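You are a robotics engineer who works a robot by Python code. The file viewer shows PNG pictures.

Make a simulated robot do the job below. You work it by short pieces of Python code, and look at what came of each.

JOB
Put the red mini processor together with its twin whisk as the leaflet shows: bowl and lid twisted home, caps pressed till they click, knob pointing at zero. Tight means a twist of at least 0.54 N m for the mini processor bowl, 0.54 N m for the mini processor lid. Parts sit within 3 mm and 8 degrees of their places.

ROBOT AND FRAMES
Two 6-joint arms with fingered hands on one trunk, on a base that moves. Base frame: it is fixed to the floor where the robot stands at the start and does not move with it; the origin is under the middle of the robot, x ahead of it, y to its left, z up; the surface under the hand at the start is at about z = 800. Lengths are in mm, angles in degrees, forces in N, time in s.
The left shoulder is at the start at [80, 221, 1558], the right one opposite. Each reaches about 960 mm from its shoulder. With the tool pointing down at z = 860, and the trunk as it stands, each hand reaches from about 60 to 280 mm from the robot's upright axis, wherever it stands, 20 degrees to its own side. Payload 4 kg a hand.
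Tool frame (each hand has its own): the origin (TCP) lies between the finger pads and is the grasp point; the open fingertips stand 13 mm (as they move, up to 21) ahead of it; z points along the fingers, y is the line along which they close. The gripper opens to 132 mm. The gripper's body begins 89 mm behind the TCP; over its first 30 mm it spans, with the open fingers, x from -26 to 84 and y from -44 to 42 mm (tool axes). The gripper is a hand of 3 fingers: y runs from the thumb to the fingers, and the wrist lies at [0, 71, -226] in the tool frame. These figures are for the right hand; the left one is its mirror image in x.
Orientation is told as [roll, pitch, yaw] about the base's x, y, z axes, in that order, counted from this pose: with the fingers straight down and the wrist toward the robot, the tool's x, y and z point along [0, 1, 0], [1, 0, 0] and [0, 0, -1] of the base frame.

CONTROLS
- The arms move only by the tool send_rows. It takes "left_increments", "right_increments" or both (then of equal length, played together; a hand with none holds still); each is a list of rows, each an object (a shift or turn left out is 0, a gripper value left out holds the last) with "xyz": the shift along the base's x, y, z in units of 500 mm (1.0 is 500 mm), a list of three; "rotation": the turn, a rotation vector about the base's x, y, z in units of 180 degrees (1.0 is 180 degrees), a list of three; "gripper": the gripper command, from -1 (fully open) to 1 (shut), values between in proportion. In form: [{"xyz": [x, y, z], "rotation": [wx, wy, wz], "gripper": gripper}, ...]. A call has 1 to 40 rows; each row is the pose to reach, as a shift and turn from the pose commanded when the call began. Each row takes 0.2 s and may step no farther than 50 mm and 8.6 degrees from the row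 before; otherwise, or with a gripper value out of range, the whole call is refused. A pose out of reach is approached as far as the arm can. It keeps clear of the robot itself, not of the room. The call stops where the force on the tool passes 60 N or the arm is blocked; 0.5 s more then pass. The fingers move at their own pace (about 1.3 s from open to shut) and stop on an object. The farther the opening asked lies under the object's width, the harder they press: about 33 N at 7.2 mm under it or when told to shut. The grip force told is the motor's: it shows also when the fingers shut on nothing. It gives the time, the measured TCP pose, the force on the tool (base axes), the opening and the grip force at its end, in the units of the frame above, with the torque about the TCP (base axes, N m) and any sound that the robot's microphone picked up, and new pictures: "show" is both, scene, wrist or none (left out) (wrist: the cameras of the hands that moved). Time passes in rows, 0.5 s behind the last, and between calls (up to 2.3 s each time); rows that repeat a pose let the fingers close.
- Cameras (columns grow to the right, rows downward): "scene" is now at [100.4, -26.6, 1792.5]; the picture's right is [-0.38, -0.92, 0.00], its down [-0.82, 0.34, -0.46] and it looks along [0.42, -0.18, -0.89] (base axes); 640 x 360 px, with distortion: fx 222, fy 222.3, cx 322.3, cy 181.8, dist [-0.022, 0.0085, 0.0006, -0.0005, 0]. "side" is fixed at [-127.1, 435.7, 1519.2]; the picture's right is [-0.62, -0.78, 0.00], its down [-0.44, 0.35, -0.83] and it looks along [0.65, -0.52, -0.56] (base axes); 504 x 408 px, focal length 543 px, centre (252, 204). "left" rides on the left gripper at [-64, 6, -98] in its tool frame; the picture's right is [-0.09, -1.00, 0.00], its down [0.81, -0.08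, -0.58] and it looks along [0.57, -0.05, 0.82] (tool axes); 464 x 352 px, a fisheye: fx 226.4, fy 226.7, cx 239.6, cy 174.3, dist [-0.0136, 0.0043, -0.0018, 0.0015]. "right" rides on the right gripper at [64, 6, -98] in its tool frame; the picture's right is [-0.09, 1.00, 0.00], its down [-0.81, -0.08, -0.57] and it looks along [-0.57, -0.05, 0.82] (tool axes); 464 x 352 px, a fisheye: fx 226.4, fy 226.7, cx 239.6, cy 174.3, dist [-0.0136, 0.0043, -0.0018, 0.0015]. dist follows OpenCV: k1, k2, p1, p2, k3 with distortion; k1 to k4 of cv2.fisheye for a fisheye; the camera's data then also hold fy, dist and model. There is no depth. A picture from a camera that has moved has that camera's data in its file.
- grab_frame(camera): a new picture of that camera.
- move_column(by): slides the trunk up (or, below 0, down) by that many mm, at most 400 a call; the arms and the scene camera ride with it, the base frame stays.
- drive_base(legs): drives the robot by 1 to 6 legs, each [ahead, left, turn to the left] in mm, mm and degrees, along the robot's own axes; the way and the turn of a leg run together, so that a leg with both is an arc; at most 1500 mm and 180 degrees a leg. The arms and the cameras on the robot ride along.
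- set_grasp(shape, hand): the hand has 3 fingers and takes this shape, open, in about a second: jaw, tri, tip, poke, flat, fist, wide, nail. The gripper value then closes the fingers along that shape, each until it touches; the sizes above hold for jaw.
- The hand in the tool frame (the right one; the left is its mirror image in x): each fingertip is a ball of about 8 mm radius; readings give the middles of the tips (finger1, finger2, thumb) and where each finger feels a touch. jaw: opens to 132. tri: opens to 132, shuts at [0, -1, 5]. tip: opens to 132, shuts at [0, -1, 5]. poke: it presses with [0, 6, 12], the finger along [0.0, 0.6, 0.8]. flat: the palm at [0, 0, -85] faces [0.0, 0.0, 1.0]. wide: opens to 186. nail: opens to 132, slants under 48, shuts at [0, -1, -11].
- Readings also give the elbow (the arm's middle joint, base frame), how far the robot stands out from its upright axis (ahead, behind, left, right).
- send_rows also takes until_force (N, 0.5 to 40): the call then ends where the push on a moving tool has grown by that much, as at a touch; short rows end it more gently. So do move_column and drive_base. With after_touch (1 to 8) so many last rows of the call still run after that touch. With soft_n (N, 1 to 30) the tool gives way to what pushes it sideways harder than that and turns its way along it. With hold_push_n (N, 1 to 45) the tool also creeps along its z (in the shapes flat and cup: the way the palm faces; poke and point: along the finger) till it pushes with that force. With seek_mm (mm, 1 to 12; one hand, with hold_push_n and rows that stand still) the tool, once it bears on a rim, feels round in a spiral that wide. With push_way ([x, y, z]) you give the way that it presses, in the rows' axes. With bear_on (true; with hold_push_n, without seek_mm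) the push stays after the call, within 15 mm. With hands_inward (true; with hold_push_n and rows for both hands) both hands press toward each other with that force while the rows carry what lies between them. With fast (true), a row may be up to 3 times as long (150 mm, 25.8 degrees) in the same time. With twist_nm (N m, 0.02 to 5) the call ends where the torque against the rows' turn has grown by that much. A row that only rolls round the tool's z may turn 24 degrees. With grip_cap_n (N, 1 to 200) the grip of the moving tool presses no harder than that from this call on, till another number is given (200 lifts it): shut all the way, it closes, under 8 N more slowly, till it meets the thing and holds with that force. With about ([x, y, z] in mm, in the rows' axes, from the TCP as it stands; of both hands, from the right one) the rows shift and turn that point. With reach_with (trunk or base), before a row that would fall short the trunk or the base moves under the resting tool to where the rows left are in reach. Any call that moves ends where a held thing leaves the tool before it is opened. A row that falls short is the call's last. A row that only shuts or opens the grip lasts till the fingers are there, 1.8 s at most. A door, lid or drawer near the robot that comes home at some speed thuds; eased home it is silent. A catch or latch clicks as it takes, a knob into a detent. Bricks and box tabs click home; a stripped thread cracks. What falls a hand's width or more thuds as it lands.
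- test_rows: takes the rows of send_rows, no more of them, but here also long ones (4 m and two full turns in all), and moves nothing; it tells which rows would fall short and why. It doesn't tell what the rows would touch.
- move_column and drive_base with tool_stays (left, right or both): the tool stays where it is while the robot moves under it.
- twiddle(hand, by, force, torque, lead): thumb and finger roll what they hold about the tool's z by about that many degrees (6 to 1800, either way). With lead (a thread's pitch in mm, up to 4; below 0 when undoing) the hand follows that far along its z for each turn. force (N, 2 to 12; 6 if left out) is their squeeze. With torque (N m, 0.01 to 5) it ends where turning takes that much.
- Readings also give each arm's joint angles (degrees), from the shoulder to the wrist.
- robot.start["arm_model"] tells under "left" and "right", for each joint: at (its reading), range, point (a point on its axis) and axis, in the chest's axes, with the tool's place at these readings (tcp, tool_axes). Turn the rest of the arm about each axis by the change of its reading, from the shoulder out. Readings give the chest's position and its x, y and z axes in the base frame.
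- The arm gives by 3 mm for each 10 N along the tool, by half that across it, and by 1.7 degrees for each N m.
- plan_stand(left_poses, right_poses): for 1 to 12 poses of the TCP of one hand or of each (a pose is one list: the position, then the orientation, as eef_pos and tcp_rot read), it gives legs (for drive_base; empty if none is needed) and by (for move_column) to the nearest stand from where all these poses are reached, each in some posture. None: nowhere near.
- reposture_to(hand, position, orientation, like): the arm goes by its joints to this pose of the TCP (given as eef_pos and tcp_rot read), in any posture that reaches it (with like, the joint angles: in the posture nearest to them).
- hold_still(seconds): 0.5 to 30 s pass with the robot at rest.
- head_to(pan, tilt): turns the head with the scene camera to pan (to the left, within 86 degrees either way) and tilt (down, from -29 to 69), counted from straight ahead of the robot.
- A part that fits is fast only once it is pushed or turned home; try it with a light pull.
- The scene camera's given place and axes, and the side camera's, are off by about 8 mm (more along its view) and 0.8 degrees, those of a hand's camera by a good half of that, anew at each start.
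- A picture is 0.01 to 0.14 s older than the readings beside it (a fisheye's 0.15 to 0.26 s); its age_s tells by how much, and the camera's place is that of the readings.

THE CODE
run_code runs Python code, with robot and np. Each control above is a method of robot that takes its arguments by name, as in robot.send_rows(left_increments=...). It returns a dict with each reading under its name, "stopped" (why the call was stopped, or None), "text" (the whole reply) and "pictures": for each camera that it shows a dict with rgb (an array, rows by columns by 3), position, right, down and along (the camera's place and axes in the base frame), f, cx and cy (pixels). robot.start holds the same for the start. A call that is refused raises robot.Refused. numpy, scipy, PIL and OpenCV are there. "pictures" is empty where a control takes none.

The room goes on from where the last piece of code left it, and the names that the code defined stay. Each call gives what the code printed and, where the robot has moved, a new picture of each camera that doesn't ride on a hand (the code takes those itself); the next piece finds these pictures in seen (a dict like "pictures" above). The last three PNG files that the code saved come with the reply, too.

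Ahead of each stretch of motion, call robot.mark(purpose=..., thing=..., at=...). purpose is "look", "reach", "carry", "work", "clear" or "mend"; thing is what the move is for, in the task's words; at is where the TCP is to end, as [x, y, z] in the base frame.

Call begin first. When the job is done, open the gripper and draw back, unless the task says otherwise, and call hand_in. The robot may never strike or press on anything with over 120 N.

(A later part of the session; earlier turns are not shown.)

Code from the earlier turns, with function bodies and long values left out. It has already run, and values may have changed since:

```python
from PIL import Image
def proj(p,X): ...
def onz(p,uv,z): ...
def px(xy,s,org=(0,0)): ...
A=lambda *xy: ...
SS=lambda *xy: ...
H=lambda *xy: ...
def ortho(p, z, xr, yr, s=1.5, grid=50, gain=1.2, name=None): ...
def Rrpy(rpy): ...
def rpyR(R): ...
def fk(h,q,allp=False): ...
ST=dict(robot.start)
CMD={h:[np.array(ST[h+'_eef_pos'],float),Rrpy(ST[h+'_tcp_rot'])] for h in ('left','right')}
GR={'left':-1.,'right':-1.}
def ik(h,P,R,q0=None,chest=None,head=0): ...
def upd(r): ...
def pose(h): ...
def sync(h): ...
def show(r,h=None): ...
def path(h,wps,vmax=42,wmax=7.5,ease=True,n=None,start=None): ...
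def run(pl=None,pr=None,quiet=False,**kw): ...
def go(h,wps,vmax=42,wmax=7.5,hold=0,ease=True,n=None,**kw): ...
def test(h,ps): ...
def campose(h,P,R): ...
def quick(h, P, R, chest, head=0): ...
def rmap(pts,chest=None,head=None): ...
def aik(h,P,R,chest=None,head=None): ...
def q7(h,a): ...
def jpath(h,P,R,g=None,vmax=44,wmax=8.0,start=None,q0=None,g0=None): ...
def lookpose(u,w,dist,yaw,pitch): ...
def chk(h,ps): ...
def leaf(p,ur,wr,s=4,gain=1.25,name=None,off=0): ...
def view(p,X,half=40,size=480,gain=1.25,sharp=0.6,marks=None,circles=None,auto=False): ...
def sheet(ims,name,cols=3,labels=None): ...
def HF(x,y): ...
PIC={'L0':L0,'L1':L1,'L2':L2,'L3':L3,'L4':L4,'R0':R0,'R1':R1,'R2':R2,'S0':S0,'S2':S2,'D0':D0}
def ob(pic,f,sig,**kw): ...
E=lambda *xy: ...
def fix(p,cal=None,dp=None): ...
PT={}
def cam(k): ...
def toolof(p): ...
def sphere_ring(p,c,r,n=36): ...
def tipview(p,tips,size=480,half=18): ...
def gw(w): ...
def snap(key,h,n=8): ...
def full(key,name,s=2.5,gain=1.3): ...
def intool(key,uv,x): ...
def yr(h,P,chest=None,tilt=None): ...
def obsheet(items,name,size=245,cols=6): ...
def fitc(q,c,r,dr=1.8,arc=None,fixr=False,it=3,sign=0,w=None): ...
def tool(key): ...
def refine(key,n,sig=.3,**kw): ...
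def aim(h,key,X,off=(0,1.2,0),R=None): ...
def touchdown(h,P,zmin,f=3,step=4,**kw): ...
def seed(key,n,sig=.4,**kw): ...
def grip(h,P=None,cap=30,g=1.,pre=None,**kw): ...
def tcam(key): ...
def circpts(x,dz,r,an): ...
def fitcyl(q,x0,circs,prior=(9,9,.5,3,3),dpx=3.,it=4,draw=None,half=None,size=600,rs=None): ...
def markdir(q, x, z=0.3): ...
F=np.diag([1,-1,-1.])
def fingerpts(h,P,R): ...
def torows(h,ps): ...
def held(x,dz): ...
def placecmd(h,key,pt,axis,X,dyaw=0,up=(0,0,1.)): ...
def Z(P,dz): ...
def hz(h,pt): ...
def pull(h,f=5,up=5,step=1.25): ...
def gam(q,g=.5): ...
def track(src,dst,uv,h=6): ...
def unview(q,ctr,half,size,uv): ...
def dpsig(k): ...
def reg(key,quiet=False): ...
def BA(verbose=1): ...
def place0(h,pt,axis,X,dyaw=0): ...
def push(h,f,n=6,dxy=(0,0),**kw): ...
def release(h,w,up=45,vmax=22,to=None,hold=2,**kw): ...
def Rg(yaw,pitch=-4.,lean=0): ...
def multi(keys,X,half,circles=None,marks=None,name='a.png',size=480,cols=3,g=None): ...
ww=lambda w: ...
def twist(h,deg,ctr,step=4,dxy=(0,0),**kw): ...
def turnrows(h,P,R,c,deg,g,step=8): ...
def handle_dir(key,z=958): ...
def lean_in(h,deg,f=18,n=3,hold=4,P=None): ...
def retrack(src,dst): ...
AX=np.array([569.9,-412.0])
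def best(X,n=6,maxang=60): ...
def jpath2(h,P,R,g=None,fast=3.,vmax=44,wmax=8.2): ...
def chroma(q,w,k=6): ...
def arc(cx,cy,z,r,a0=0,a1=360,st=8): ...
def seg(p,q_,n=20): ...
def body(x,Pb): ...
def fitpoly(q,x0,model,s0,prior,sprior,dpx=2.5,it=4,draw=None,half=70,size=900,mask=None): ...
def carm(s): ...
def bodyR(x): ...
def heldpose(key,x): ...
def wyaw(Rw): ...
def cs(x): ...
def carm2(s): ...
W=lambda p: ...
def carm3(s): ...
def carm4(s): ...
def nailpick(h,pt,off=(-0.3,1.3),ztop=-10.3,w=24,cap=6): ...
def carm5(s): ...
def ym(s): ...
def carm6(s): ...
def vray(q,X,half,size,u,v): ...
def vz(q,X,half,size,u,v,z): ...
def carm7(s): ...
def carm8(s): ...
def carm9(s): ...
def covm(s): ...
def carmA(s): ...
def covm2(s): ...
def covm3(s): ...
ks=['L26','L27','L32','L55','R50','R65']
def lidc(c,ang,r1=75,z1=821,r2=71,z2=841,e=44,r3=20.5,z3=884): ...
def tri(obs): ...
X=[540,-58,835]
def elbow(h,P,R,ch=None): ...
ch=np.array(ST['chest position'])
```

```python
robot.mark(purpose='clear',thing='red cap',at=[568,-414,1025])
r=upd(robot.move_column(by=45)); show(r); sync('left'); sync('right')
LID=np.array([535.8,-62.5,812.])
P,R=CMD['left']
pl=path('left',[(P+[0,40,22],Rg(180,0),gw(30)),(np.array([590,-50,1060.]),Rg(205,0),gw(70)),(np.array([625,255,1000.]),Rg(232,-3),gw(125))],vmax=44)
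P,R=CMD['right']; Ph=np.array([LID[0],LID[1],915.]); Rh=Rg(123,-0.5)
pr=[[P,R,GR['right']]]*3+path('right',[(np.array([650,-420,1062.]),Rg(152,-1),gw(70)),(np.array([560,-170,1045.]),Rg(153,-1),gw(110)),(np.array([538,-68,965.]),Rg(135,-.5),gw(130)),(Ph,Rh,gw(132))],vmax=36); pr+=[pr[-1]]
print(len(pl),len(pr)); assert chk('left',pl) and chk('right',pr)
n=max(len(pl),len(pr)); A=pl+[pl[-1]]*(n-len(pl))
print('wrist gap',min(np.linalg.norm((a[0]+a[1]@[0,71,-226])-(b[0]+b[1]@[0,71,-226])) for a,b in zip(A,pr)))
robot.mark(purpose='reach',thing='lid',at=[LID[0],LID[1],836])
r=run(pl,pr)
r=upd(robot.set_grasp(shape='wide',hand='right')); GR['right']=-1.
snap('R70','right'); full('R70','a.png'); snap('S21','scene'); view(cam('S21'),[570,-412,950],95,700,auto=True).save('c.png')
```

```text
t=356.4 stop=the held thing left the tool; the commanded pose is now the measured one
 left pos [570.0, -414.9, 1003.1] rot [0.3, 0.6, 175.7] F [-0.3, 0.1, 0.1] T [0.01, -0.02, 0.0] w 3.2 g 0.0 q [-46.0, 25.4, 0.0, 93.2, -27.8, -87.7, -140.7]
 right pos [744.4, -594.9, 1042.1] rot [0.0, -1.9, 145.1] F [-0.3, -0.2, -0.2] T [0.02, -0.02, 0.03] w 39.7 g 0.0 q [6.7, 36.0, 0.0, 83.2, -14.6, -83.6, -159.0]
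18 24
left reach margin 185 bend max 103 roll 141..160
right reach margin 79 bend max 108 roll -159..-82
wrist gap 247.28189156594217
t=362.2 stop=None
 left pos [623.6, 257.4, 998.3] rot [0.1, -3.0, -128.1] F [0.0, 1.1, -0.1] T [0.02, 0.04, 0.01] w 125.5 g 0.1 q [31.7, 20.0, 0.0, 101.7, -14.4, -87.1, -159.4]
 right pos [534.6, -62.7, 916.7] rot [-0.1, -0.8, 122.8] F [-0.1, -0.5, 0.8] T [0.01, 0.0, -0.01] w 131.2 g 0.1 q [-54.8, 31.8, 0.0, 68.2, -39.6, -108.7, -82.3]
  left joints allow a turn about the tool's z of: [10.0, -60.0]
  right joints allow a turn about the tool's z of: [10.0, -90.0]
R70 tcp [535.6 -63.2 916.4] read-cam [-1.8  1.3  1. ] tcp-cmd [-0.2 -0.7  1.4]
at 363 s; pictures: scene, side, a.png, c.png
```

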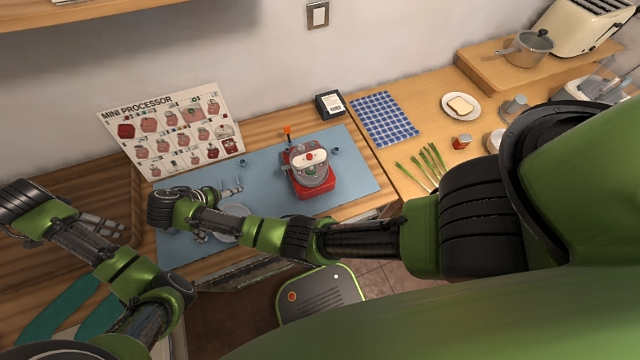

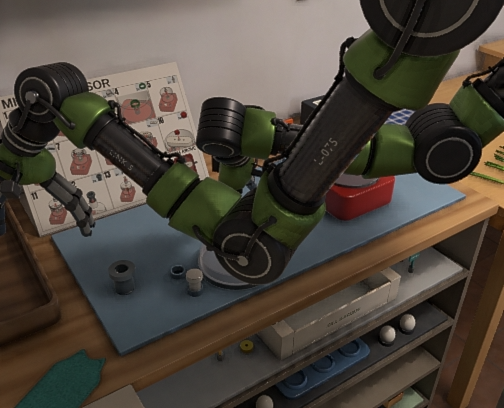

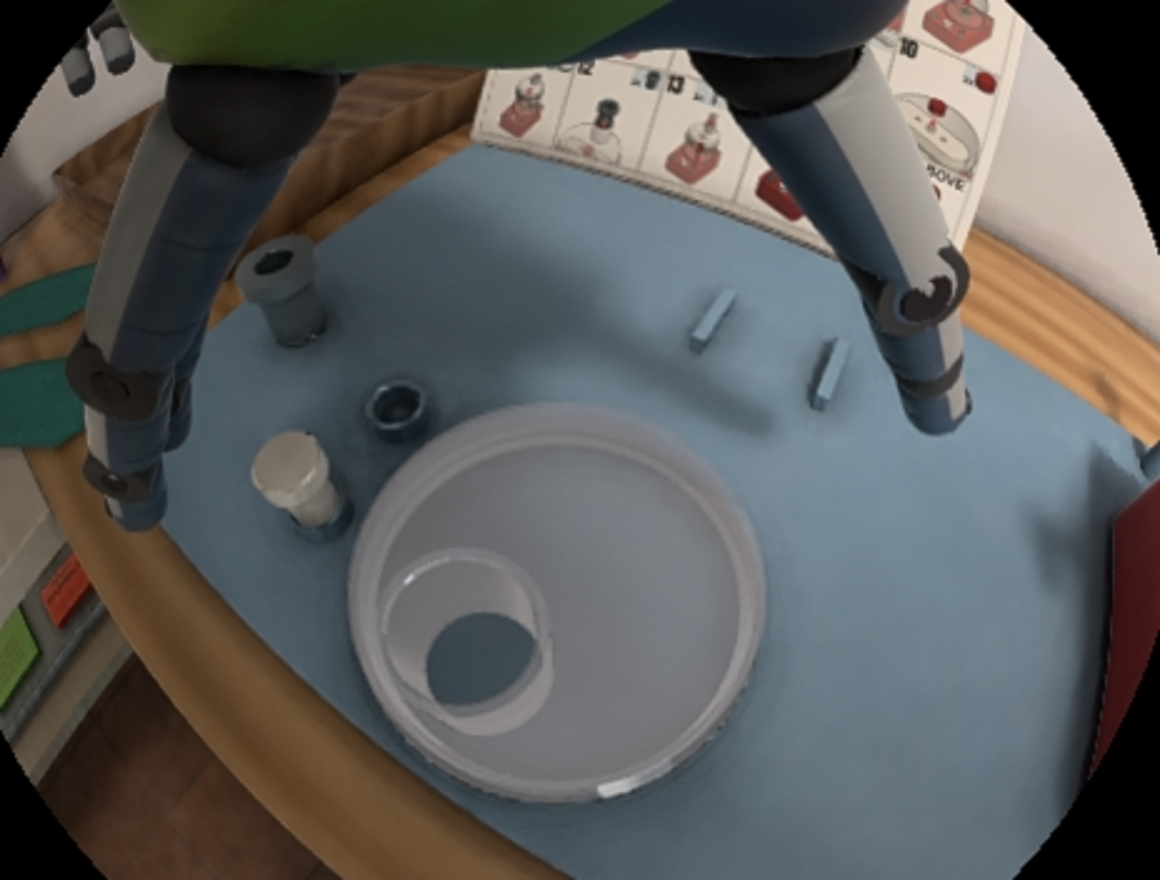

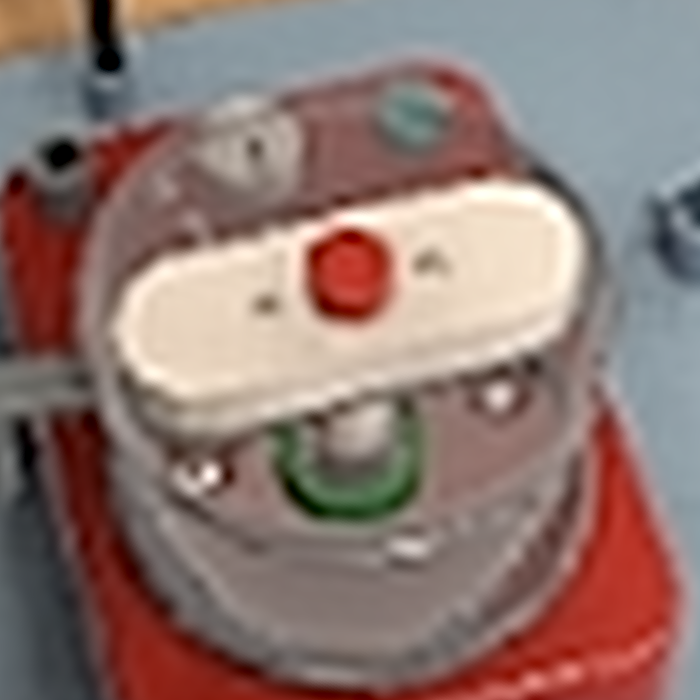

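```python
ob('R70',HF,.5,pusher=(273,263),inner=(288,467)); reg('R70'); ims=[]
def lidm(s):
    r1,z1,r2,z2,e,r3,z3,r4=s
    return [arc(0,0,z2,r2,130,300,4),arc(0,0,z1,r1,-30,130,4),arc(e,0,z3,r3,0,360,8),arc(e,0,z2-1,r4,-100,150,8)]
xl=fitpoly(cam('R70'),[535.8,-62.5,812,0,0,174],lidm,[75.5,9,71,32.5,39,22,75,19.5],[3,3,.5,.3,.3,4],[1,1.5,1,1.5,1.5,1,1.5,1],draw=ims,size=1000,half=100,dpx=3.5,it=6)
ims[0].save('c.png')
```

```text
R70 dp [ 0.37  1.13  0.42  0.03  0.   -0.02] {'pusher': (-0.4, -0.8), 'inner': (0.6, 1.0)}
fit [537.8  -61.55 812.23   0.04  -0.04 177.23] shape [76.87  9.61 71.62 33.88 39.74 20.45 75.05 20.27] sd [0.42 0.29 0.48 0.27 0.25 0.54] cost/n 0.12
at 363 s; pictures: c.png
```

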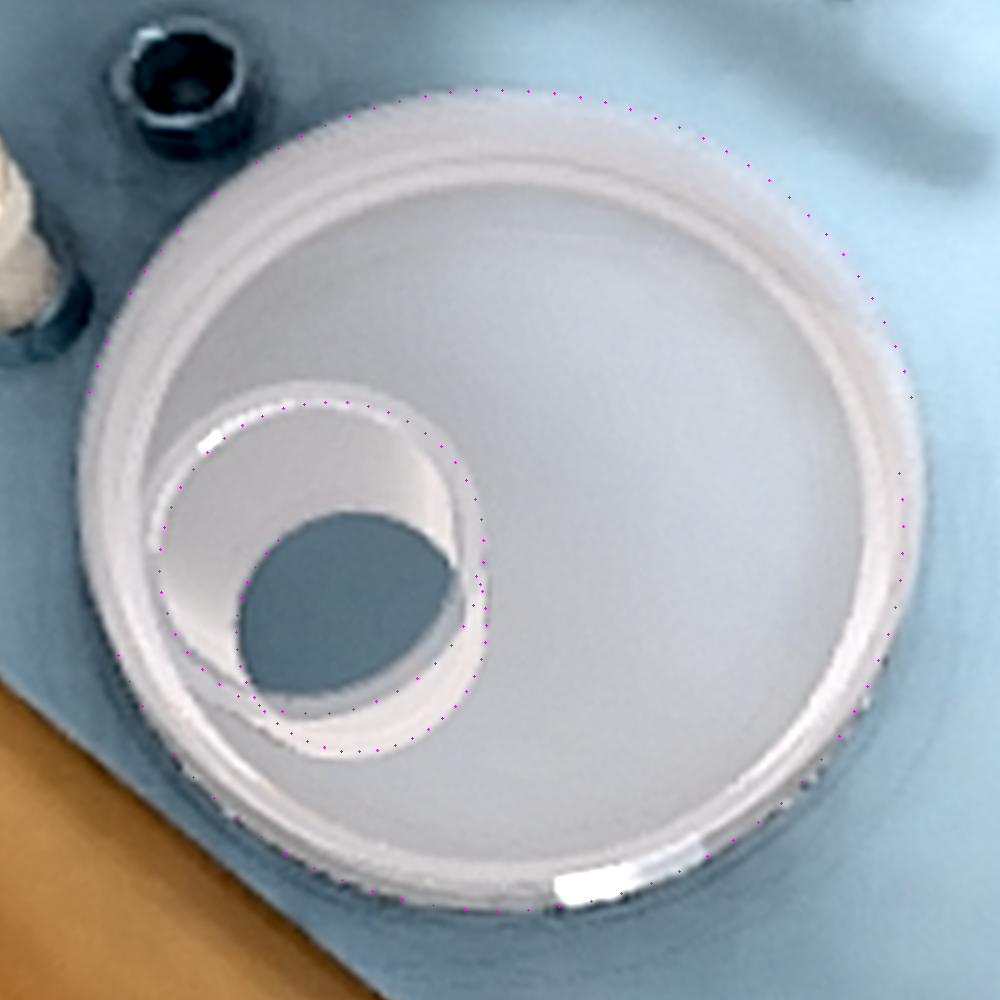

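```python
ims=[]
def lidm2(s):
    ri,r2,z2,e,rb,z3,zb,ro=s
    return [arc(0,0,0,ri,45,315,4),arc(0,0,z2,r2,140,310,4),arc(e,0,zb,rb,170,330,6),arc(e,0,z3,rb,10,130,6),arc(e,0,z3,ro,180,290,8)]
xl=fitpoly(cam('R70'),[536.5,-62.5,812,0,0,175],lidm2,[71,70.5,32.5,39.5,19.3,75,31,22.3],[3,3,.5,.3,.3,4],[2,1,1,1.5,1,1,1.5,1],draw=ims,size=1000,half=100,dpx=3,it=6)
def lidv(x,s): return lidc(x[:2],x[5],r1=75.5,z1=821,r2=s[1],z2=812+s[2],e=s[3],r3=s[7],z3=812+s[5])
ims+=[view(cam(k),X,95,500,auto=True,circles=lidv(xl,xl[6:])) for k in ['L27','L32','R65','L26']]
S=Image.new('RGB',(2000,1000)); S.paste(ims[0],(0,0))
for i in range(4): S.paste(ims[1+i],(1000+500*(i%2),500*(i//2)))
S.save('c.png')
```

```text
fit [538.7  -61.02 812.24  -0.    -0.37 175.22] shape [73.32 71.75 32.68 40.73 19.15 75.15 30.69 22.77] sd [0.25 0.21 0.49 0.25 0.21 0.68] cost/n 0.09
at 363 s; pictures: c.png
```

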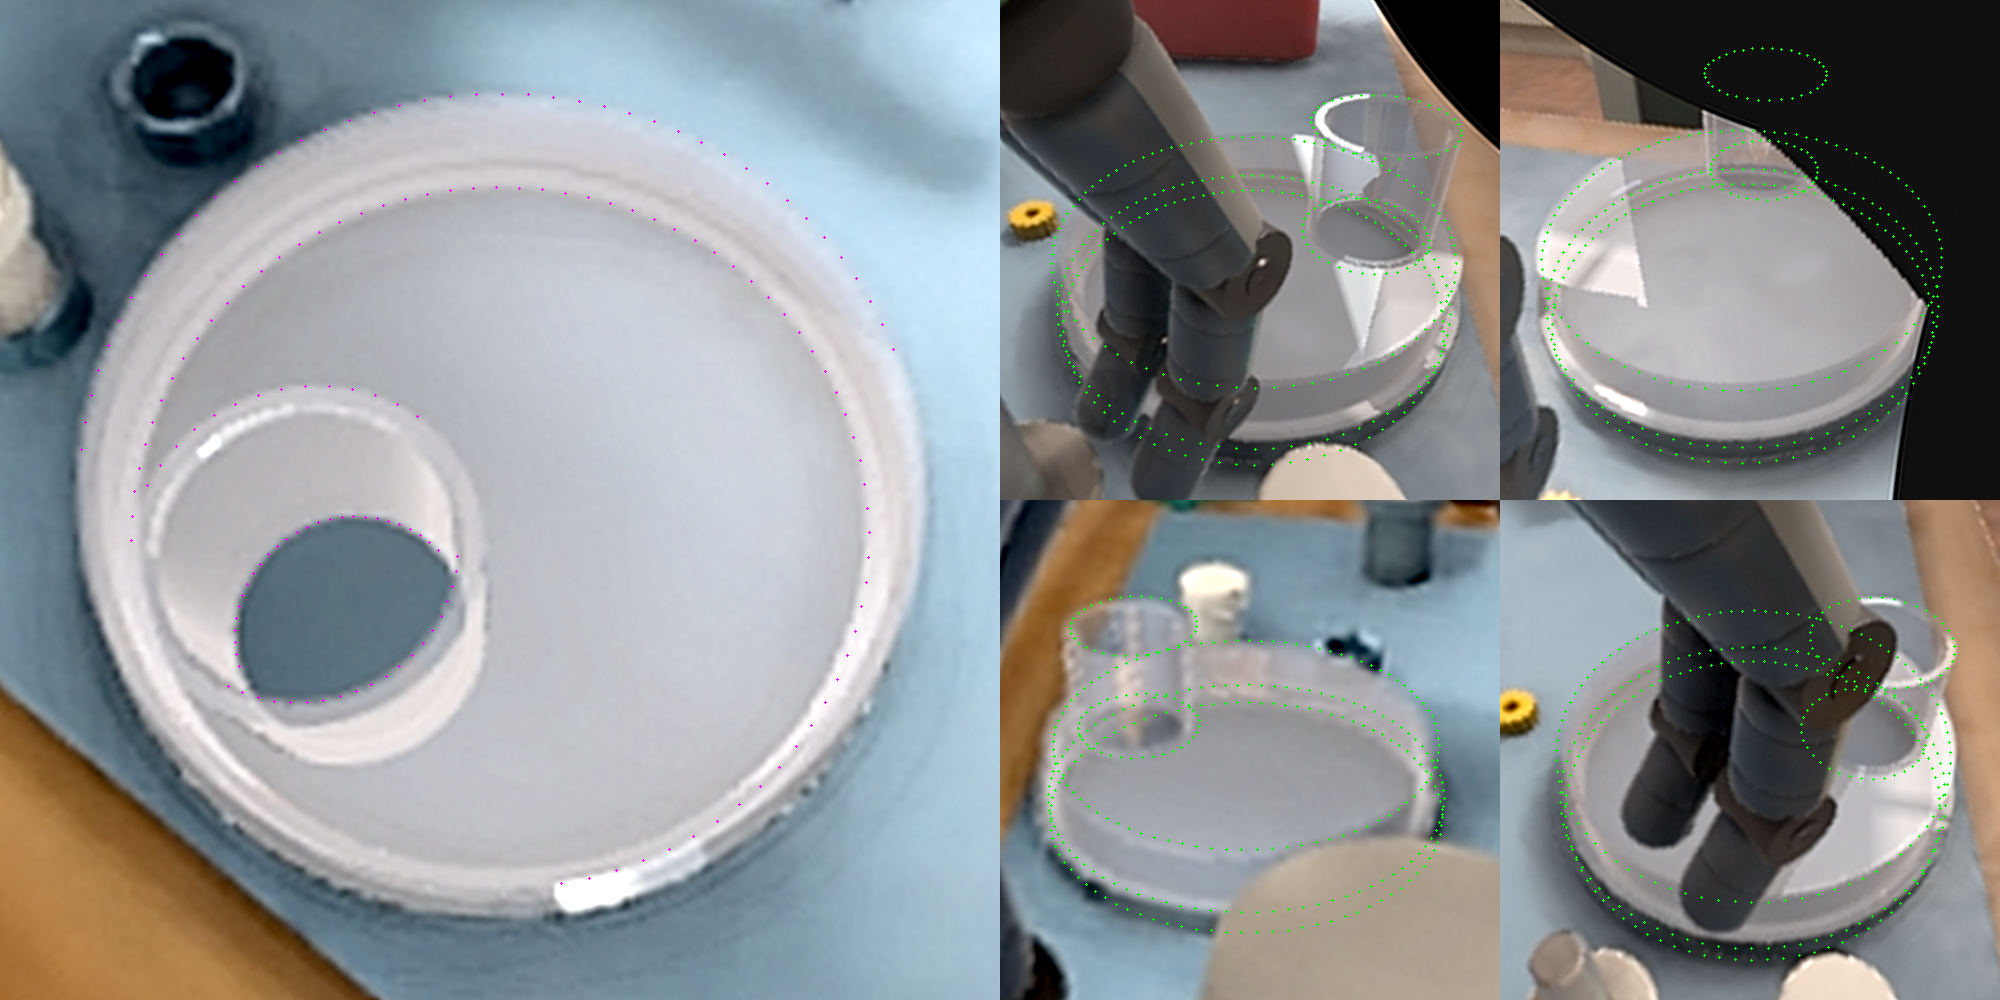

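```python
SL=xl[6:].copy()
Pg=aim('right','R70',[538.2,-61.3,835.3],off=(0,0.2,1.6)); print(Pg)
R=CMD['right'][1]
ps=path('right',[(Z(Pg,30),R,ww(168)),(Pg,R,ww(160))],vmax=18); ps+=[ps[-1]]
assert chk('right',ps)
r=run(None,ps); print(r['right_fingertips'])
r=grip('right',cap=30)
snap('R71','right'); full('R71','a.png')
```

```text
[538.16532602 -61.92417944 835.05039695]
right reach margin 41 bend max 107 roll -82..-73
t=365.1 stop=None
 right pos [537.6, -61.3, 836.5] rot [-0.1, -0.8, 122.7] F [0.1, 0.6, 0.2] T [-0.01, -0.01, 0.01] w 158.1 g 0.1 q [-54.6, 33.5, 0.0, 51.9, -37.6, -97.1, -73.2]
  right joints allow a turn about the tool's z of: [50.0, -90.0]
[[12.4, 84.5, -1.5], [-11.5, 83.9, -0.4], [-0.8, -84.3, -2.1]]
t=366.5 stop=None
 right pos [537.7, -61.9, 837.8] rot [-0.2, -0.8, 122.7] F [1.9, -0.2, 2.8] T [0.0, 0.05, -0.03] w 135.0 g 29.9 q [-54.6, 33.5, 0.0, 52.0, -37.5, -97.2, -73.2]
  left_mean force: [-0.02, -0.27, -0.08]
  right_mean force: [0.29, 0.24, 1.21]
  right_touch: [[11.1, 74.0, 2.0], [-10.1, 72.8, -4.8], [1.0, -71.4, -4.1]]
  right joints allow a turn about the tool's z of: [50.0, -90.0]
[[11.7, 79.1, 1.9], [-11.7, 78.9, 1.3], [-0.2, -77.9, 1.0]]
R71 tcp [538.7 -62.1 837.5] read-cam [-2.   0.5  0.6] tcp-cmd [ 0.5 -0.2  2.5]
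at 367 s; pictures: scene, side, a.png
```

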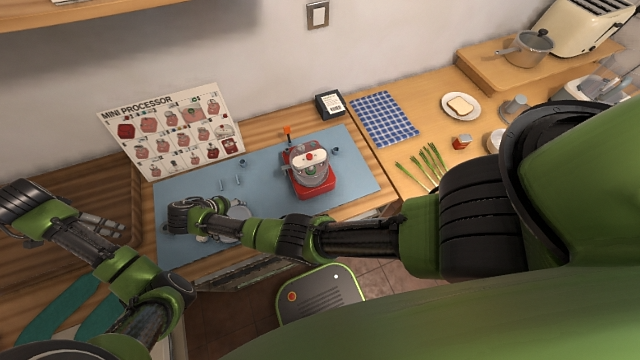

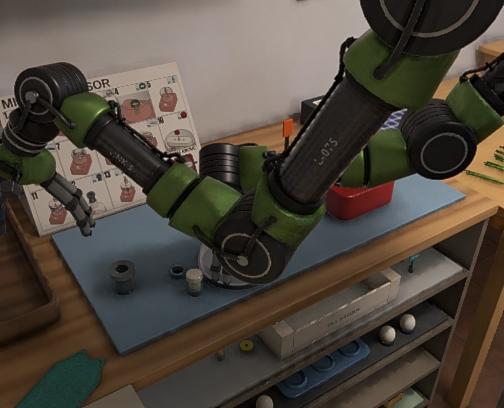

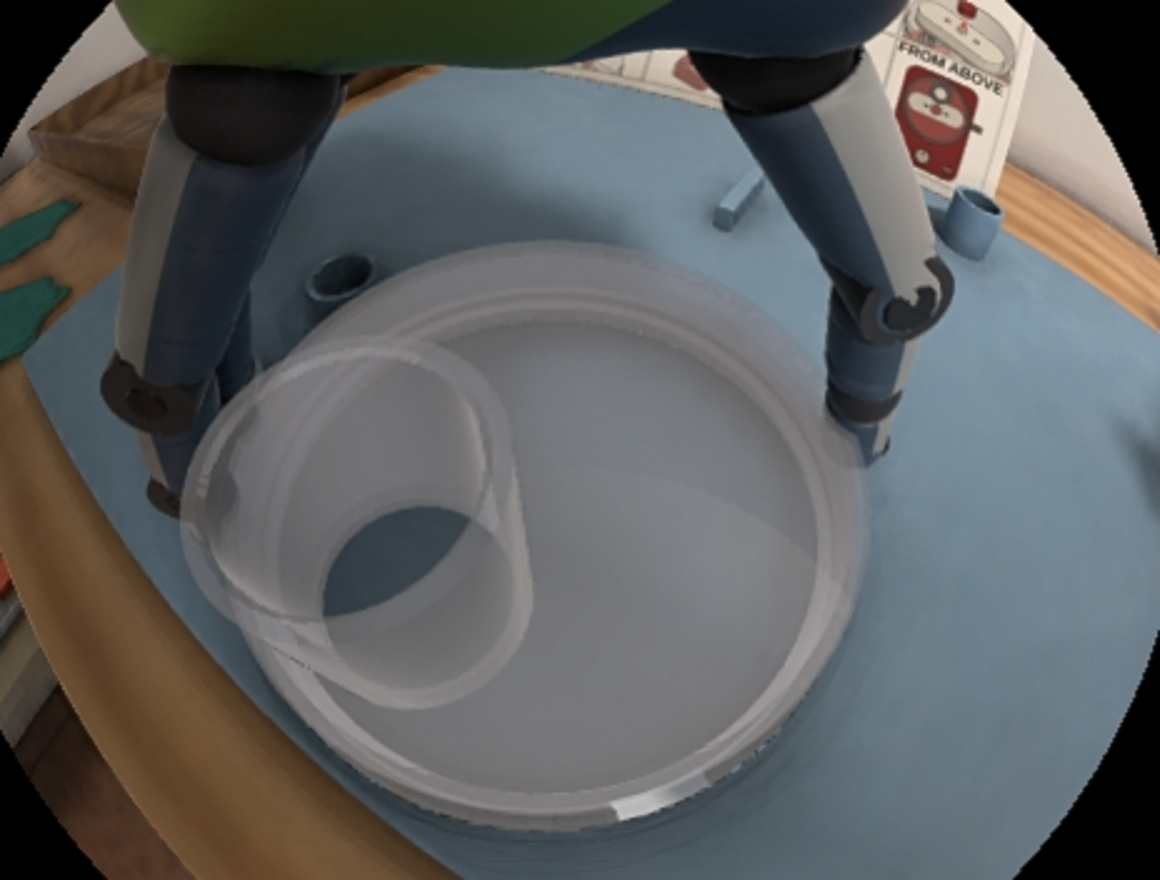

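```python
ims=[]
Pm,Rm=tool('R71'); x0=F@Rm.T@(np.array([538.5,-61.2,812])-Pm); d0_=F@Rm.T@np.array([np.cos(np.radians(175.2)),np.sin(np.radians(175.2)),0]); y0=np.degrees(np.arctan2(d0_[1],d0_[0])); print(x0,y0)
def lidm3(s):
    ri,r2,z2,e,rb,z3,zb,ro=s
    return [arc(0,0,0,ri,50,275,4),arc(0,0,z2,r2,175,300,4),arc(e,0,zb,rb,170,330,6),arc(e,0,z3,rb,10,130,6),arc(e,0,z3,ro,180,330,8)]
xt=fitpoly(tcam('R71'),[*x0,0.8,0,y0],lidm3,SL,[3,3,1,1,1,3],[.5]*8,draw=ims,size=900,half=110,dpx=4,it=6); ims[0].save('c.png')
Pw,Rw=heldpose('R71',xt); print(Pw.round(1),wyaw(Rw),Rw[:,2].round(3))
```

```text
[ -0.26794917  -0.58909638 -25.52714267] -37.57954054107833
fit [  1.88  -0.56 -24.64   0.6   -0.13 -38.86] shape [73.22 72.33 33.22 40.74 19.02 74.88 30.81 22.68] sd [0.29 0.26 0.47 0.18 0.23 0.75] cost/n 0.07
[536.7 -62.4 812.9] 173.92486155591428 [ 0.001 -0.002  1.   ]
at 367 s; pictures: c.png
```

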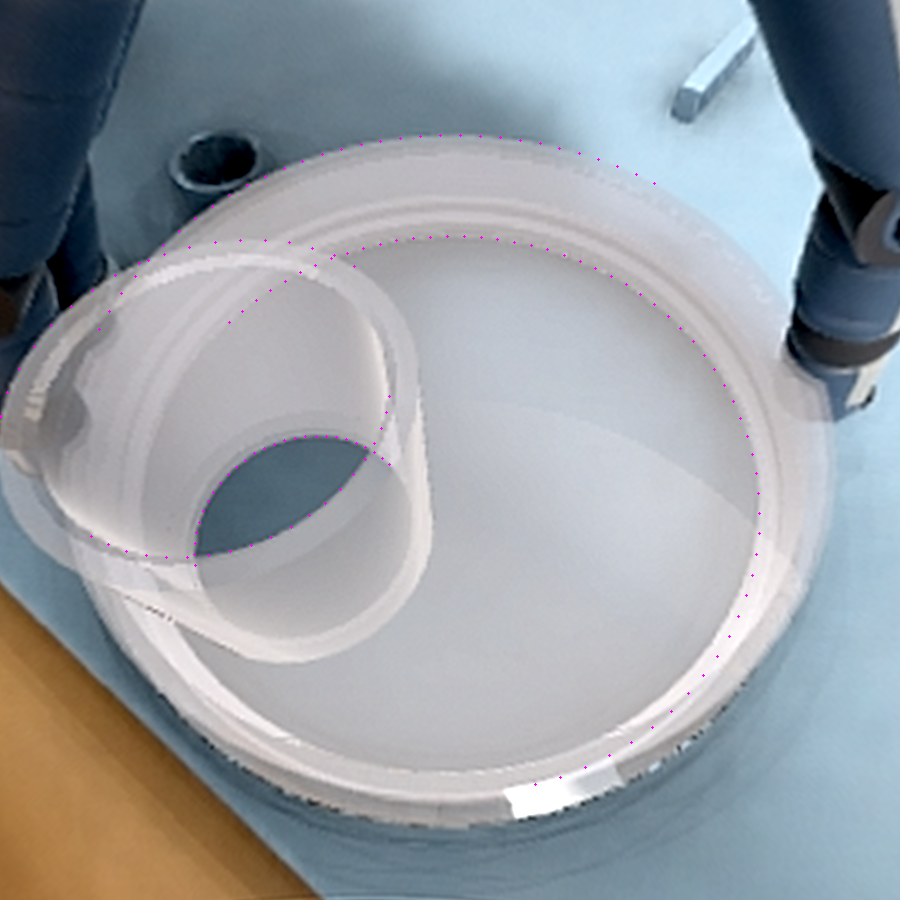

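```python
robot.mark(purpose='carry',thing='lid',at=[AX[0],AX[1],996])
r=upd(robot.set_grasp(shape='jaw',hand='left')); GR['left']=-1.
l_pt=F@np.array([1.0,-0.5,-25.0]); l_ax=F@bodyR(xt)[:,2]
Pt,Rt=place0('right',l_pt,l_ax,[AX[0],AX[1],987],dyaw=217.7-174.5); print(Pt,rpyR(Rt))
P,R=CMD['right']
pr=[[Z(P,d),R,1.] for d in [4,11,21,34]]
pr+=path('right',[(Z(P,90)+[3,-15,0],Rg(133,-.6),None),(np.array([550,-190,1030.]),Rg(150,-.6),None),(np.array([562,-300,1042.]),Rg(160,-.6),None),(np.array([Pt[0],Pt[1]+10,1040.]),Rt,None),(Z(Pt,14),Rt,None),(Pt,Rt,None)],vmax=27,start=(pr[-1][0],R)); pr+=[pr[-1]]*2
PU=PT['pusher'].copy(); P,R=CMD['left']; Rp=Rg(216,-3); Ph=np.array([PU[0],PU[1],900.])
pl=[[P,R,GR['left']]]*11+path('left',[(Z(Ph,45)+[3,15,0],Rp,gw(70)),(Ph,Rp,gw(62))],vmax=18); pl+=[pl[-1]]*2
print(len(pl),len(pr)); assert chk('left',pl) and chk('right',pr)
r=run(pl,pr)
snap('R72','right'); full('R72','a.png'); snap('L68','left'); full('L68','b.png'); snap('D17','side',12); snap('S22','scene',12)
```

```text
[ 570.86473282 -411.26784907 1011.99566454] [ -0.13493525  -0.60108374 166.20129654]
24 25
left reach margin 209 bend max 88 roll 159..165
right reach margin 43 bend max 106 roll -163..-74
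t=372.7 stop=None
 left pos [606.0, 146.9, 899.9] rot [0.0, -3.0, -143.9] F [-0.8, 0.3, -0.5] T [-0.01, 0.02, -0.03] w 61.2 g 0.0 q [21.6, 5.9, 0.0, 103.4, -11.5, -74.0, -161.7]
 right pos [574.0, -411.9, 1012.9] rot [-0.2, -0.3, 166.1] F [-0.7, -0.4, -1.4] T [0.02, -0.01, 0.0] w 134.9 g 30.2 q [-12.6, 7.4, 0.0, 121.7, -13.9, -91.3, -162.6]
  left_mean force: [-0.14, -0.13, 0.02]
  right_mean force: [0.38, 0.22, -1.09]
  right_touch: [[11.6, 73.0, 2.9], [-10.0, 71.9, -4.0], [0.8, -70.4, -2.7]]
  left joints allow a turn about the tool's z of: [10.0, -80.0]
  right joints allow a turn about the tool's z of: [50.0, -10.0]
R72 tcp [ 573.9 -412.6 1012.8] read-cam [0.3 1.4 0.1] tcp-cmd [ 3.  -1.3  0.8]
L68 tcp [605.9 147.6 899.1] read-cam [ 0.2 -1.4  1.6] tcp-cmd [-0.5  1.3 -0.9]
at 373 s; pictures: scene, side, a.png, b.png
```

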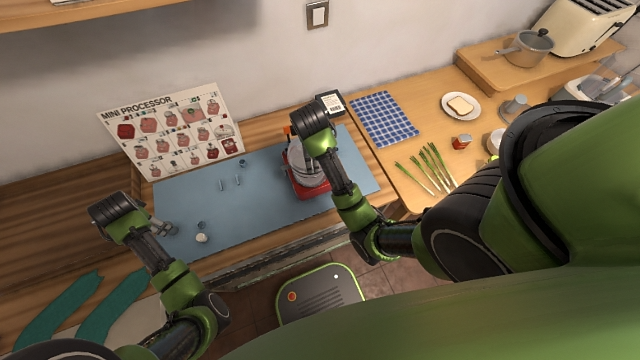

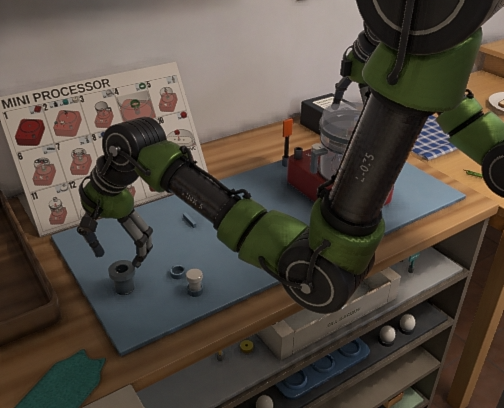

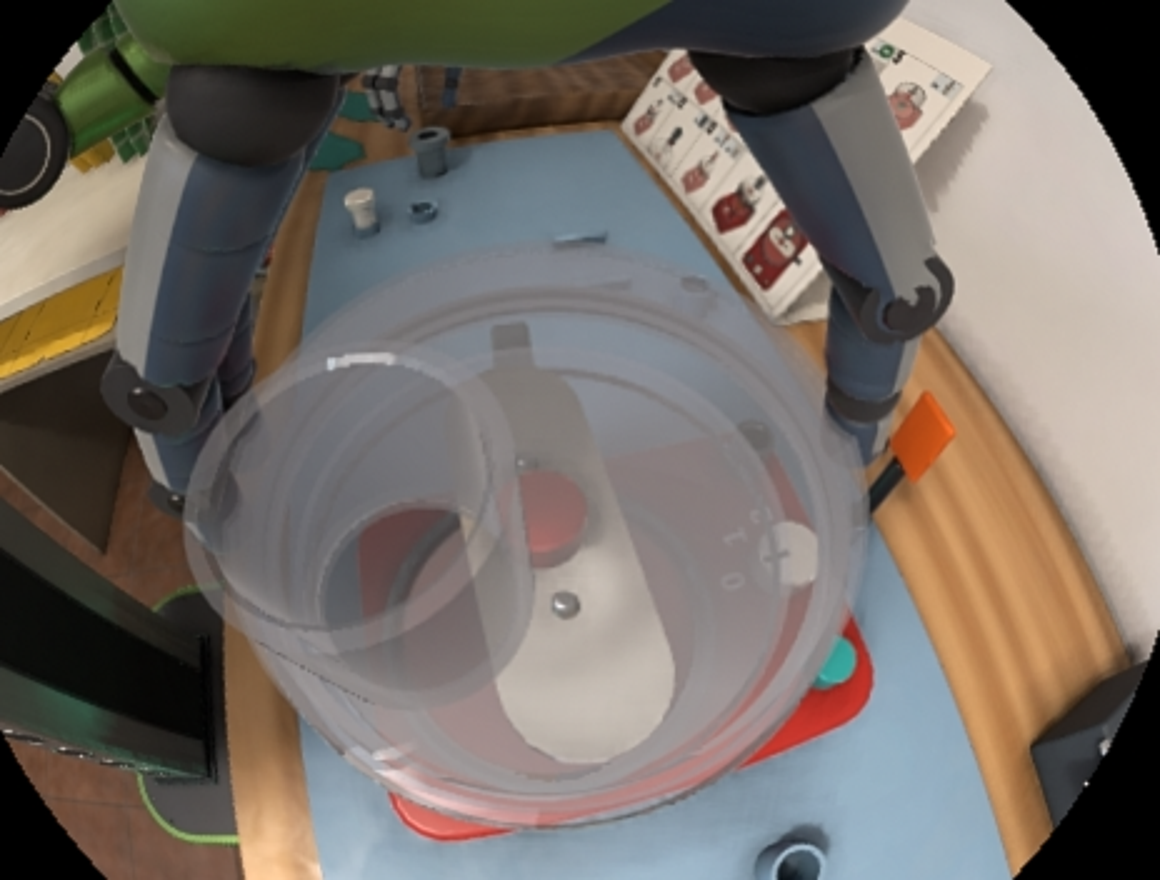

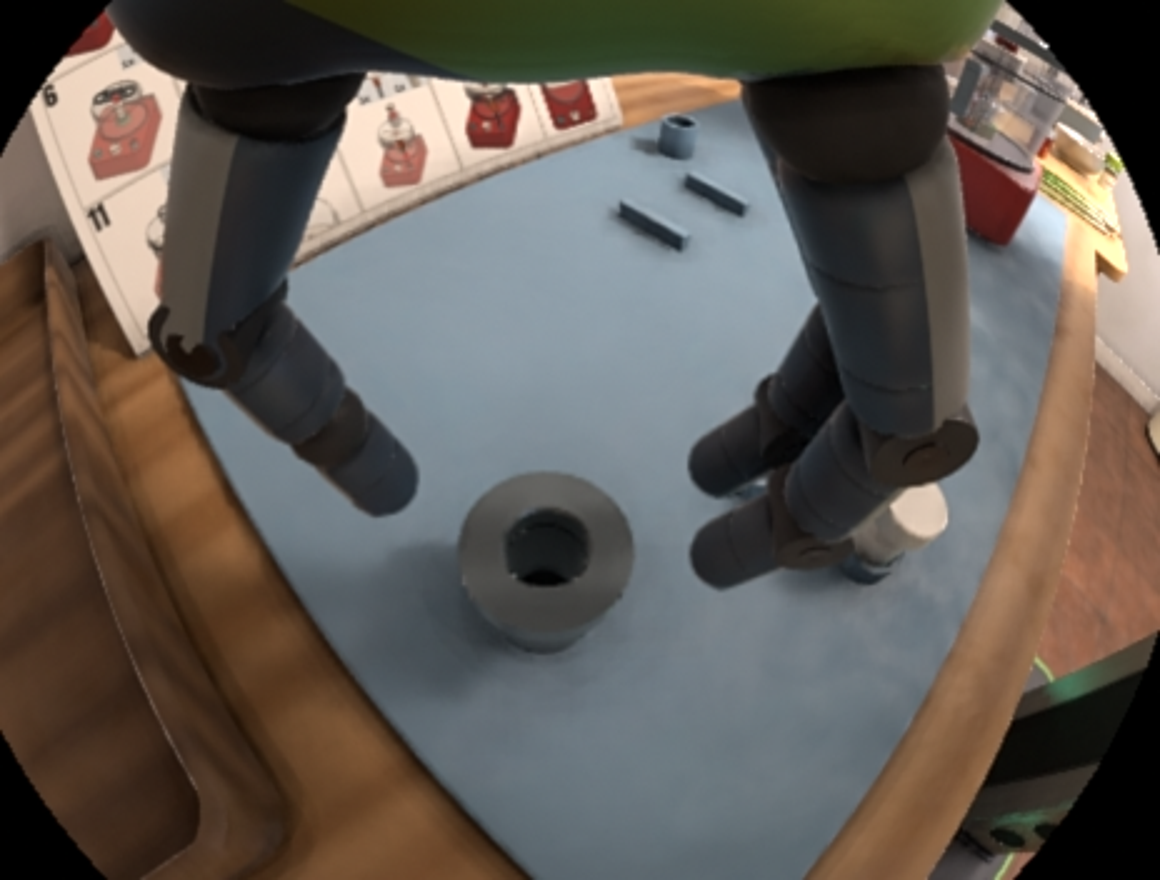

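```python
print(CMD, GR)
full('R72','a.png')
```

```text
{'left': [array([606.42241687, 146.32981874, 900.        ]), array([[ 0.58778525, -0.80790826, -0.04234068],
       [-0.80901699, -0.58697971, -0.0307623 ],
       [ 0.        ,  0.05233596, -0.99862953]])], 'right': [array([ 570.86473282, -411.26784907, 1011.99566454]), array([[-0.23853481, -0.97108624, -0.0096262 ],
       [-0.97113109,  0.23849836,  0.00478924],
       [-0.00235493,  0.0104907 , -0.9999422 ]])]} {'left': 0.06060606060606055, 'right': 1.0}
at 373 s; pictures: a.png
```

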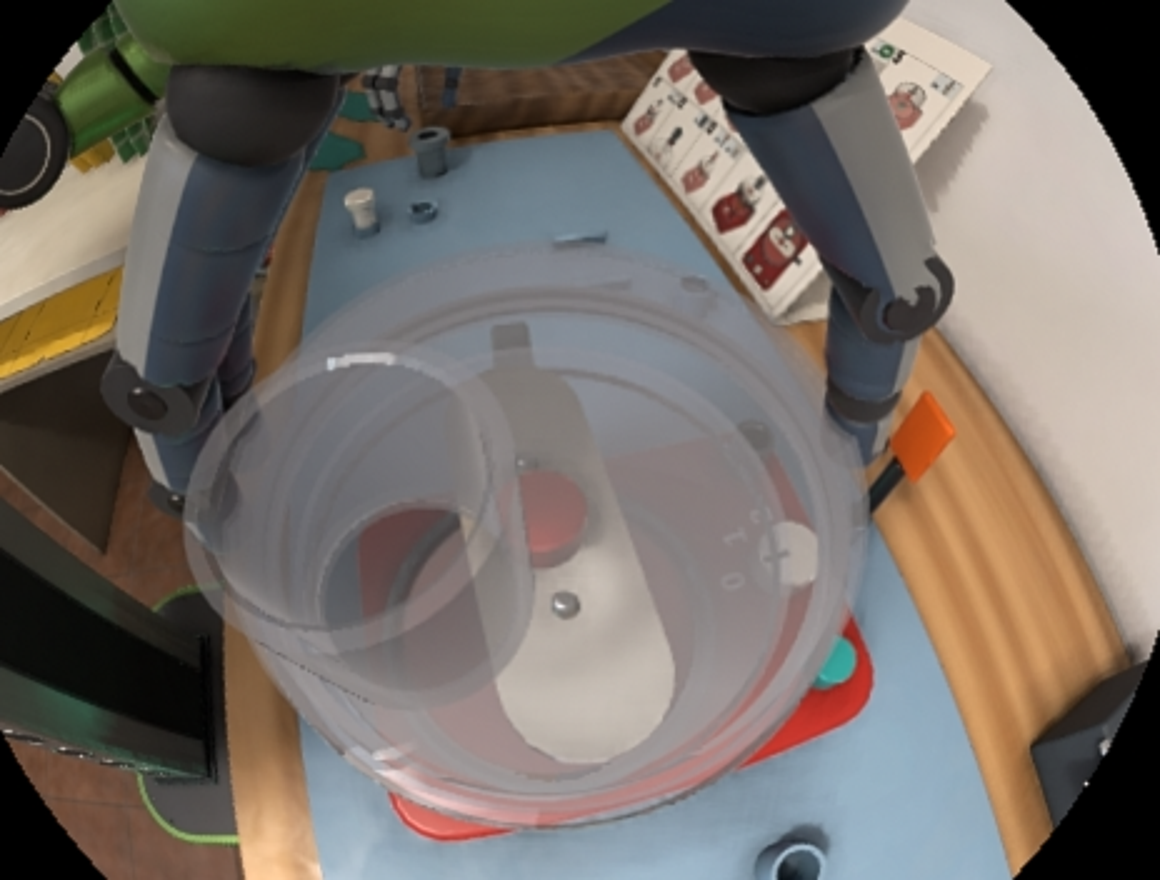

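```python
print({k:np.round(v,1) for k,v in PT.items()})
print(xt, SL, l_pt)
q=cam('R72')
for k in PT:
    uv=proj(q,np.array([PT[k]]))[0]
    print(k,((np.array([464,352])-0.5-uv)*2.5).round(0))
```

```text
{'beat1': array([ 766.4, -181. ,  887. ]), 'beat2': array([ 643.2, -565.9,  887.8]), 'blueA': array([ 535.3, -554.4,  820. ]), 'blueB': array([ 628.2, -651.5,  820.1]), 'carC': array([ 708.6, -100.6,  831.1]), 'covC': array([ 527.7, -621.5,  830.8]), 'covF': array([ 550.1, -623.5,  830.7]), 'covN': array([ 505.2, -619.6,  830.9]), 'cpL': array([710.5, -78.4, 849.9]), 'cpR': array([ 706.4, -123.2,  849.8]), 'green': array([ 704.8, -605. ,  823.3]), 'inner': array([521. ,  46.1, 855.2]), 'knob': array([ 430.1, -604.6,  826.2]), 'kpin': array([ 681.5, -421.5,  888.8]), 'matFL': array([476.7, 222.2, 809.8]), 'org': array([797.1, -43.7, 820.5]), 'pin': array([ 570.1, -412.2,  897. ]), 'pusher': array([606.4, 146.3, 862. ]), 'red': array([ 737.7, -277.4,  822.1]), 'sock': array([ 690.5, -364.5,  905.8]), 'spindle': array([580.6,  46.7, 891.7]), 'teal': array([490.1, 141. , 824.3]), 'tpin': array([ 677.5, -473.6,  889.2]), 'y1': array([529.6, 204.3, 820.8]), 'y2': array([643.8, -98.2, 820.9]), 'coup': array([ 597. , -522.4,  847.8]), 'matBR': array([ 778.4, -682.6,  807.6]), 'd0': array([ 655.9, -419.7,  881.7]), 'd2': array([ 685.5, -394.1,  881.9]), 'knobP': array([ 681.7, -421.8,  895.8]), 'coupP': array([ 570.3, -412.8,  918.7]), 'tealP': array([ 677.2, -473.5,  894.9])}
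[  1.88110471  -0.5596029  -24.6440611    0.60108444  -0.13493049 -38.85671237  73.21940414  72.3327984   33.21509238  40.74295288  19.01820465  74.87989344
  30.80759862  22.68211991] [73.31543821 71.74560089 32.67768485 40.7257888  19.14805121 75.15491646 30.69243695 22.76541725] [ 1.   0.5 25. ]
beat1 [703. 236.]
beat2 [841. 882.]
blueA [575. 931.]
blueB [ 808. 1004.]
carC [590. 249.]
covC [ 605. 1048.]
covF [ 652. 1036.]
covN [ 558. 1057.]
cpL [583. 218.]
cpR [598. 246.]
green [905. 868.]
inner [359. 195.]
knob [ 402. 1055.]
kpin [783. 559.]
matFL [328. 175.]
org [652. 213.]
pin [545. 619.]
pusher [428. 135.]
red [717. 394.]
sock [753. 436.]
spindle [411. 149.]
teal [336. 189.]
tpin [828. 661.]
y1 [367. 162.]
y2 [518. 272.]
coup [683. 840.]
matBR [1013.  892.]
d0 [731. 581.]
d2 [760. 515.]
knobP [789. 553.]
coupP [544. 602.]
tealP [832. 658.]
at 373 s; pictures: none, as the robot has not moved
```

```python
ob('R72',HF,.7,pusher=(429,135),inner=(359,197),sock=(756,434),d0=(733,581),knobP=(793,553),tealP=(835,660))
reg('R72')
Pm,Rm=tool('R72'); print('tool',Pm.round(1),rpyR(Rm).round(2) if True else '')
print('lid bottom centre',(Pm+Rm@l_pt).round(1),'AX',AX)
dr=[]
x=fitpoly(tcam('R72'),xt[:6],lidm3,SL,(3,3,1.5,1.5,1.5,4),[.4]*8,draw=dr,half=100,size=900)
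c,Rb=heldpose('R72',x); print('lid',c.round(1),Rb[:,2].round(4),np.degrees(np.arctan2(Rb[1,0],Rb[0,0])).round(1))
xc=fitcyl(cam('R72'),[AX[0],AX[1],990.5],[(0,10.5,(-100,100))],prior=(4,4,.5,.5,.5),rs=2,draw=dr,half=30,size=600)
sheet(dr,'a.png') if False else None
dr[0].save('a.png'); dr[1].save('b.png')
print(ST['right_eef_pos'] if 'right_eef_pos' in ST else list(ST.keys()))
```

```text
R72 dp [-0.59  0.64 -0.39  0.06  0.07  0.02] {'pusher': (0.2, -0.0), 'inner': (-0.4, 0.8), 'sock': (0.4, -1.0), 'd0': (-0.1, 0.0), 'knobP': (0.6, 0.0), 'tealP': (0.1, 0.7)}
tool [ 573.1 -411.9 1012.5] [ -0.29  -0.37 166.13]
lid bottom centre [ 572.3 -412.6  987.5] AX [ 569.9 -412. ]
fit [  0.64  -0.98 -24.6    0.45   1.14 -37.92] shape [74.04 71.55 32.27 40.82 18.77 74.95 30.64 22.45] sd [0.28 0.28 0.42 0.22 0.26 0.85] cost/n 0.12
lid [ 571.9 -412.1  987.9] [-0.0074 -0.0238  0.9997] -141.8
fit [ 570.93 -412.91  990.5    -0.01    0.03] dr [1.38] sd [0.14 0.36 0.5  0.5  0.5 ] cost/n 0.11
[574.0, -411.9, 1012.9]
at 373 s; pictures: a.png, b.png
```

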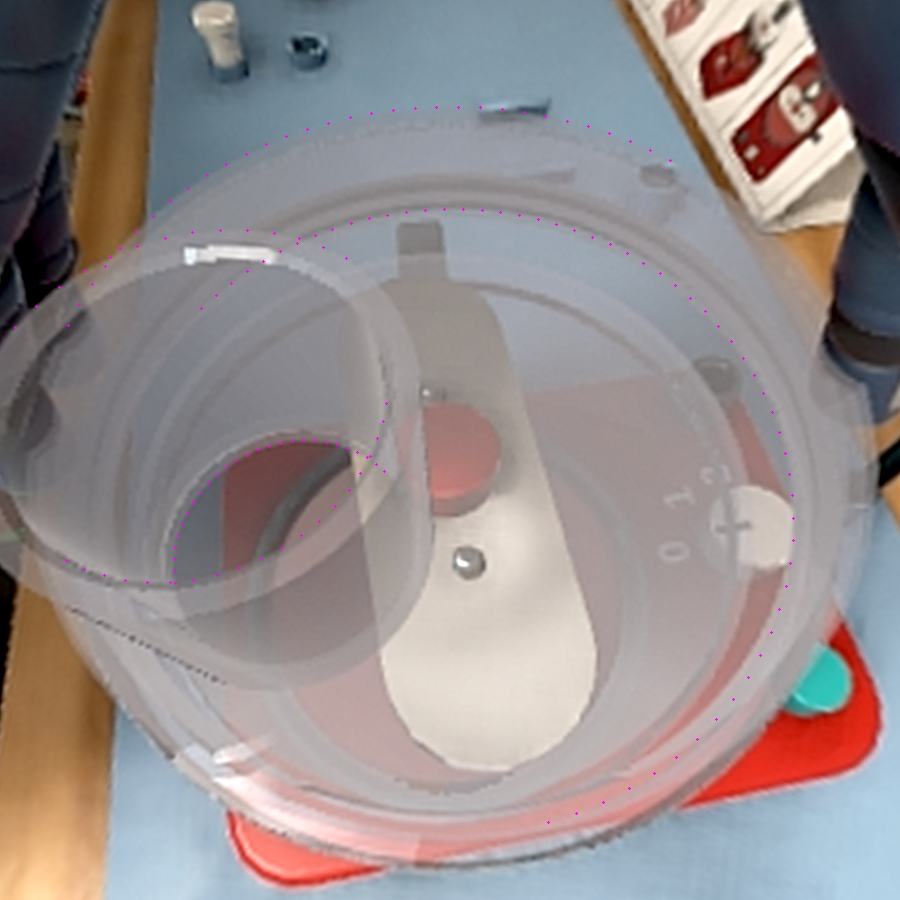

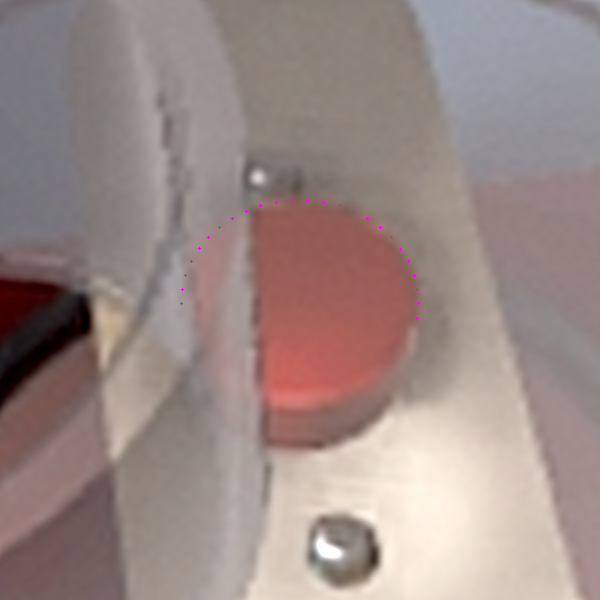

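```python
ims=[]
for k in ['D17','S22']:
    ims.append(view(cam(k),[570,-412,990],120,900,auto=True,circles=[(572.1,-412.4,987.7,75.5),(570,-412,977,71)]))
ims[0].save('a.png'); ims[1].save('b.png')
```

```text
at 373 s; pictures: a.png, b.png
```

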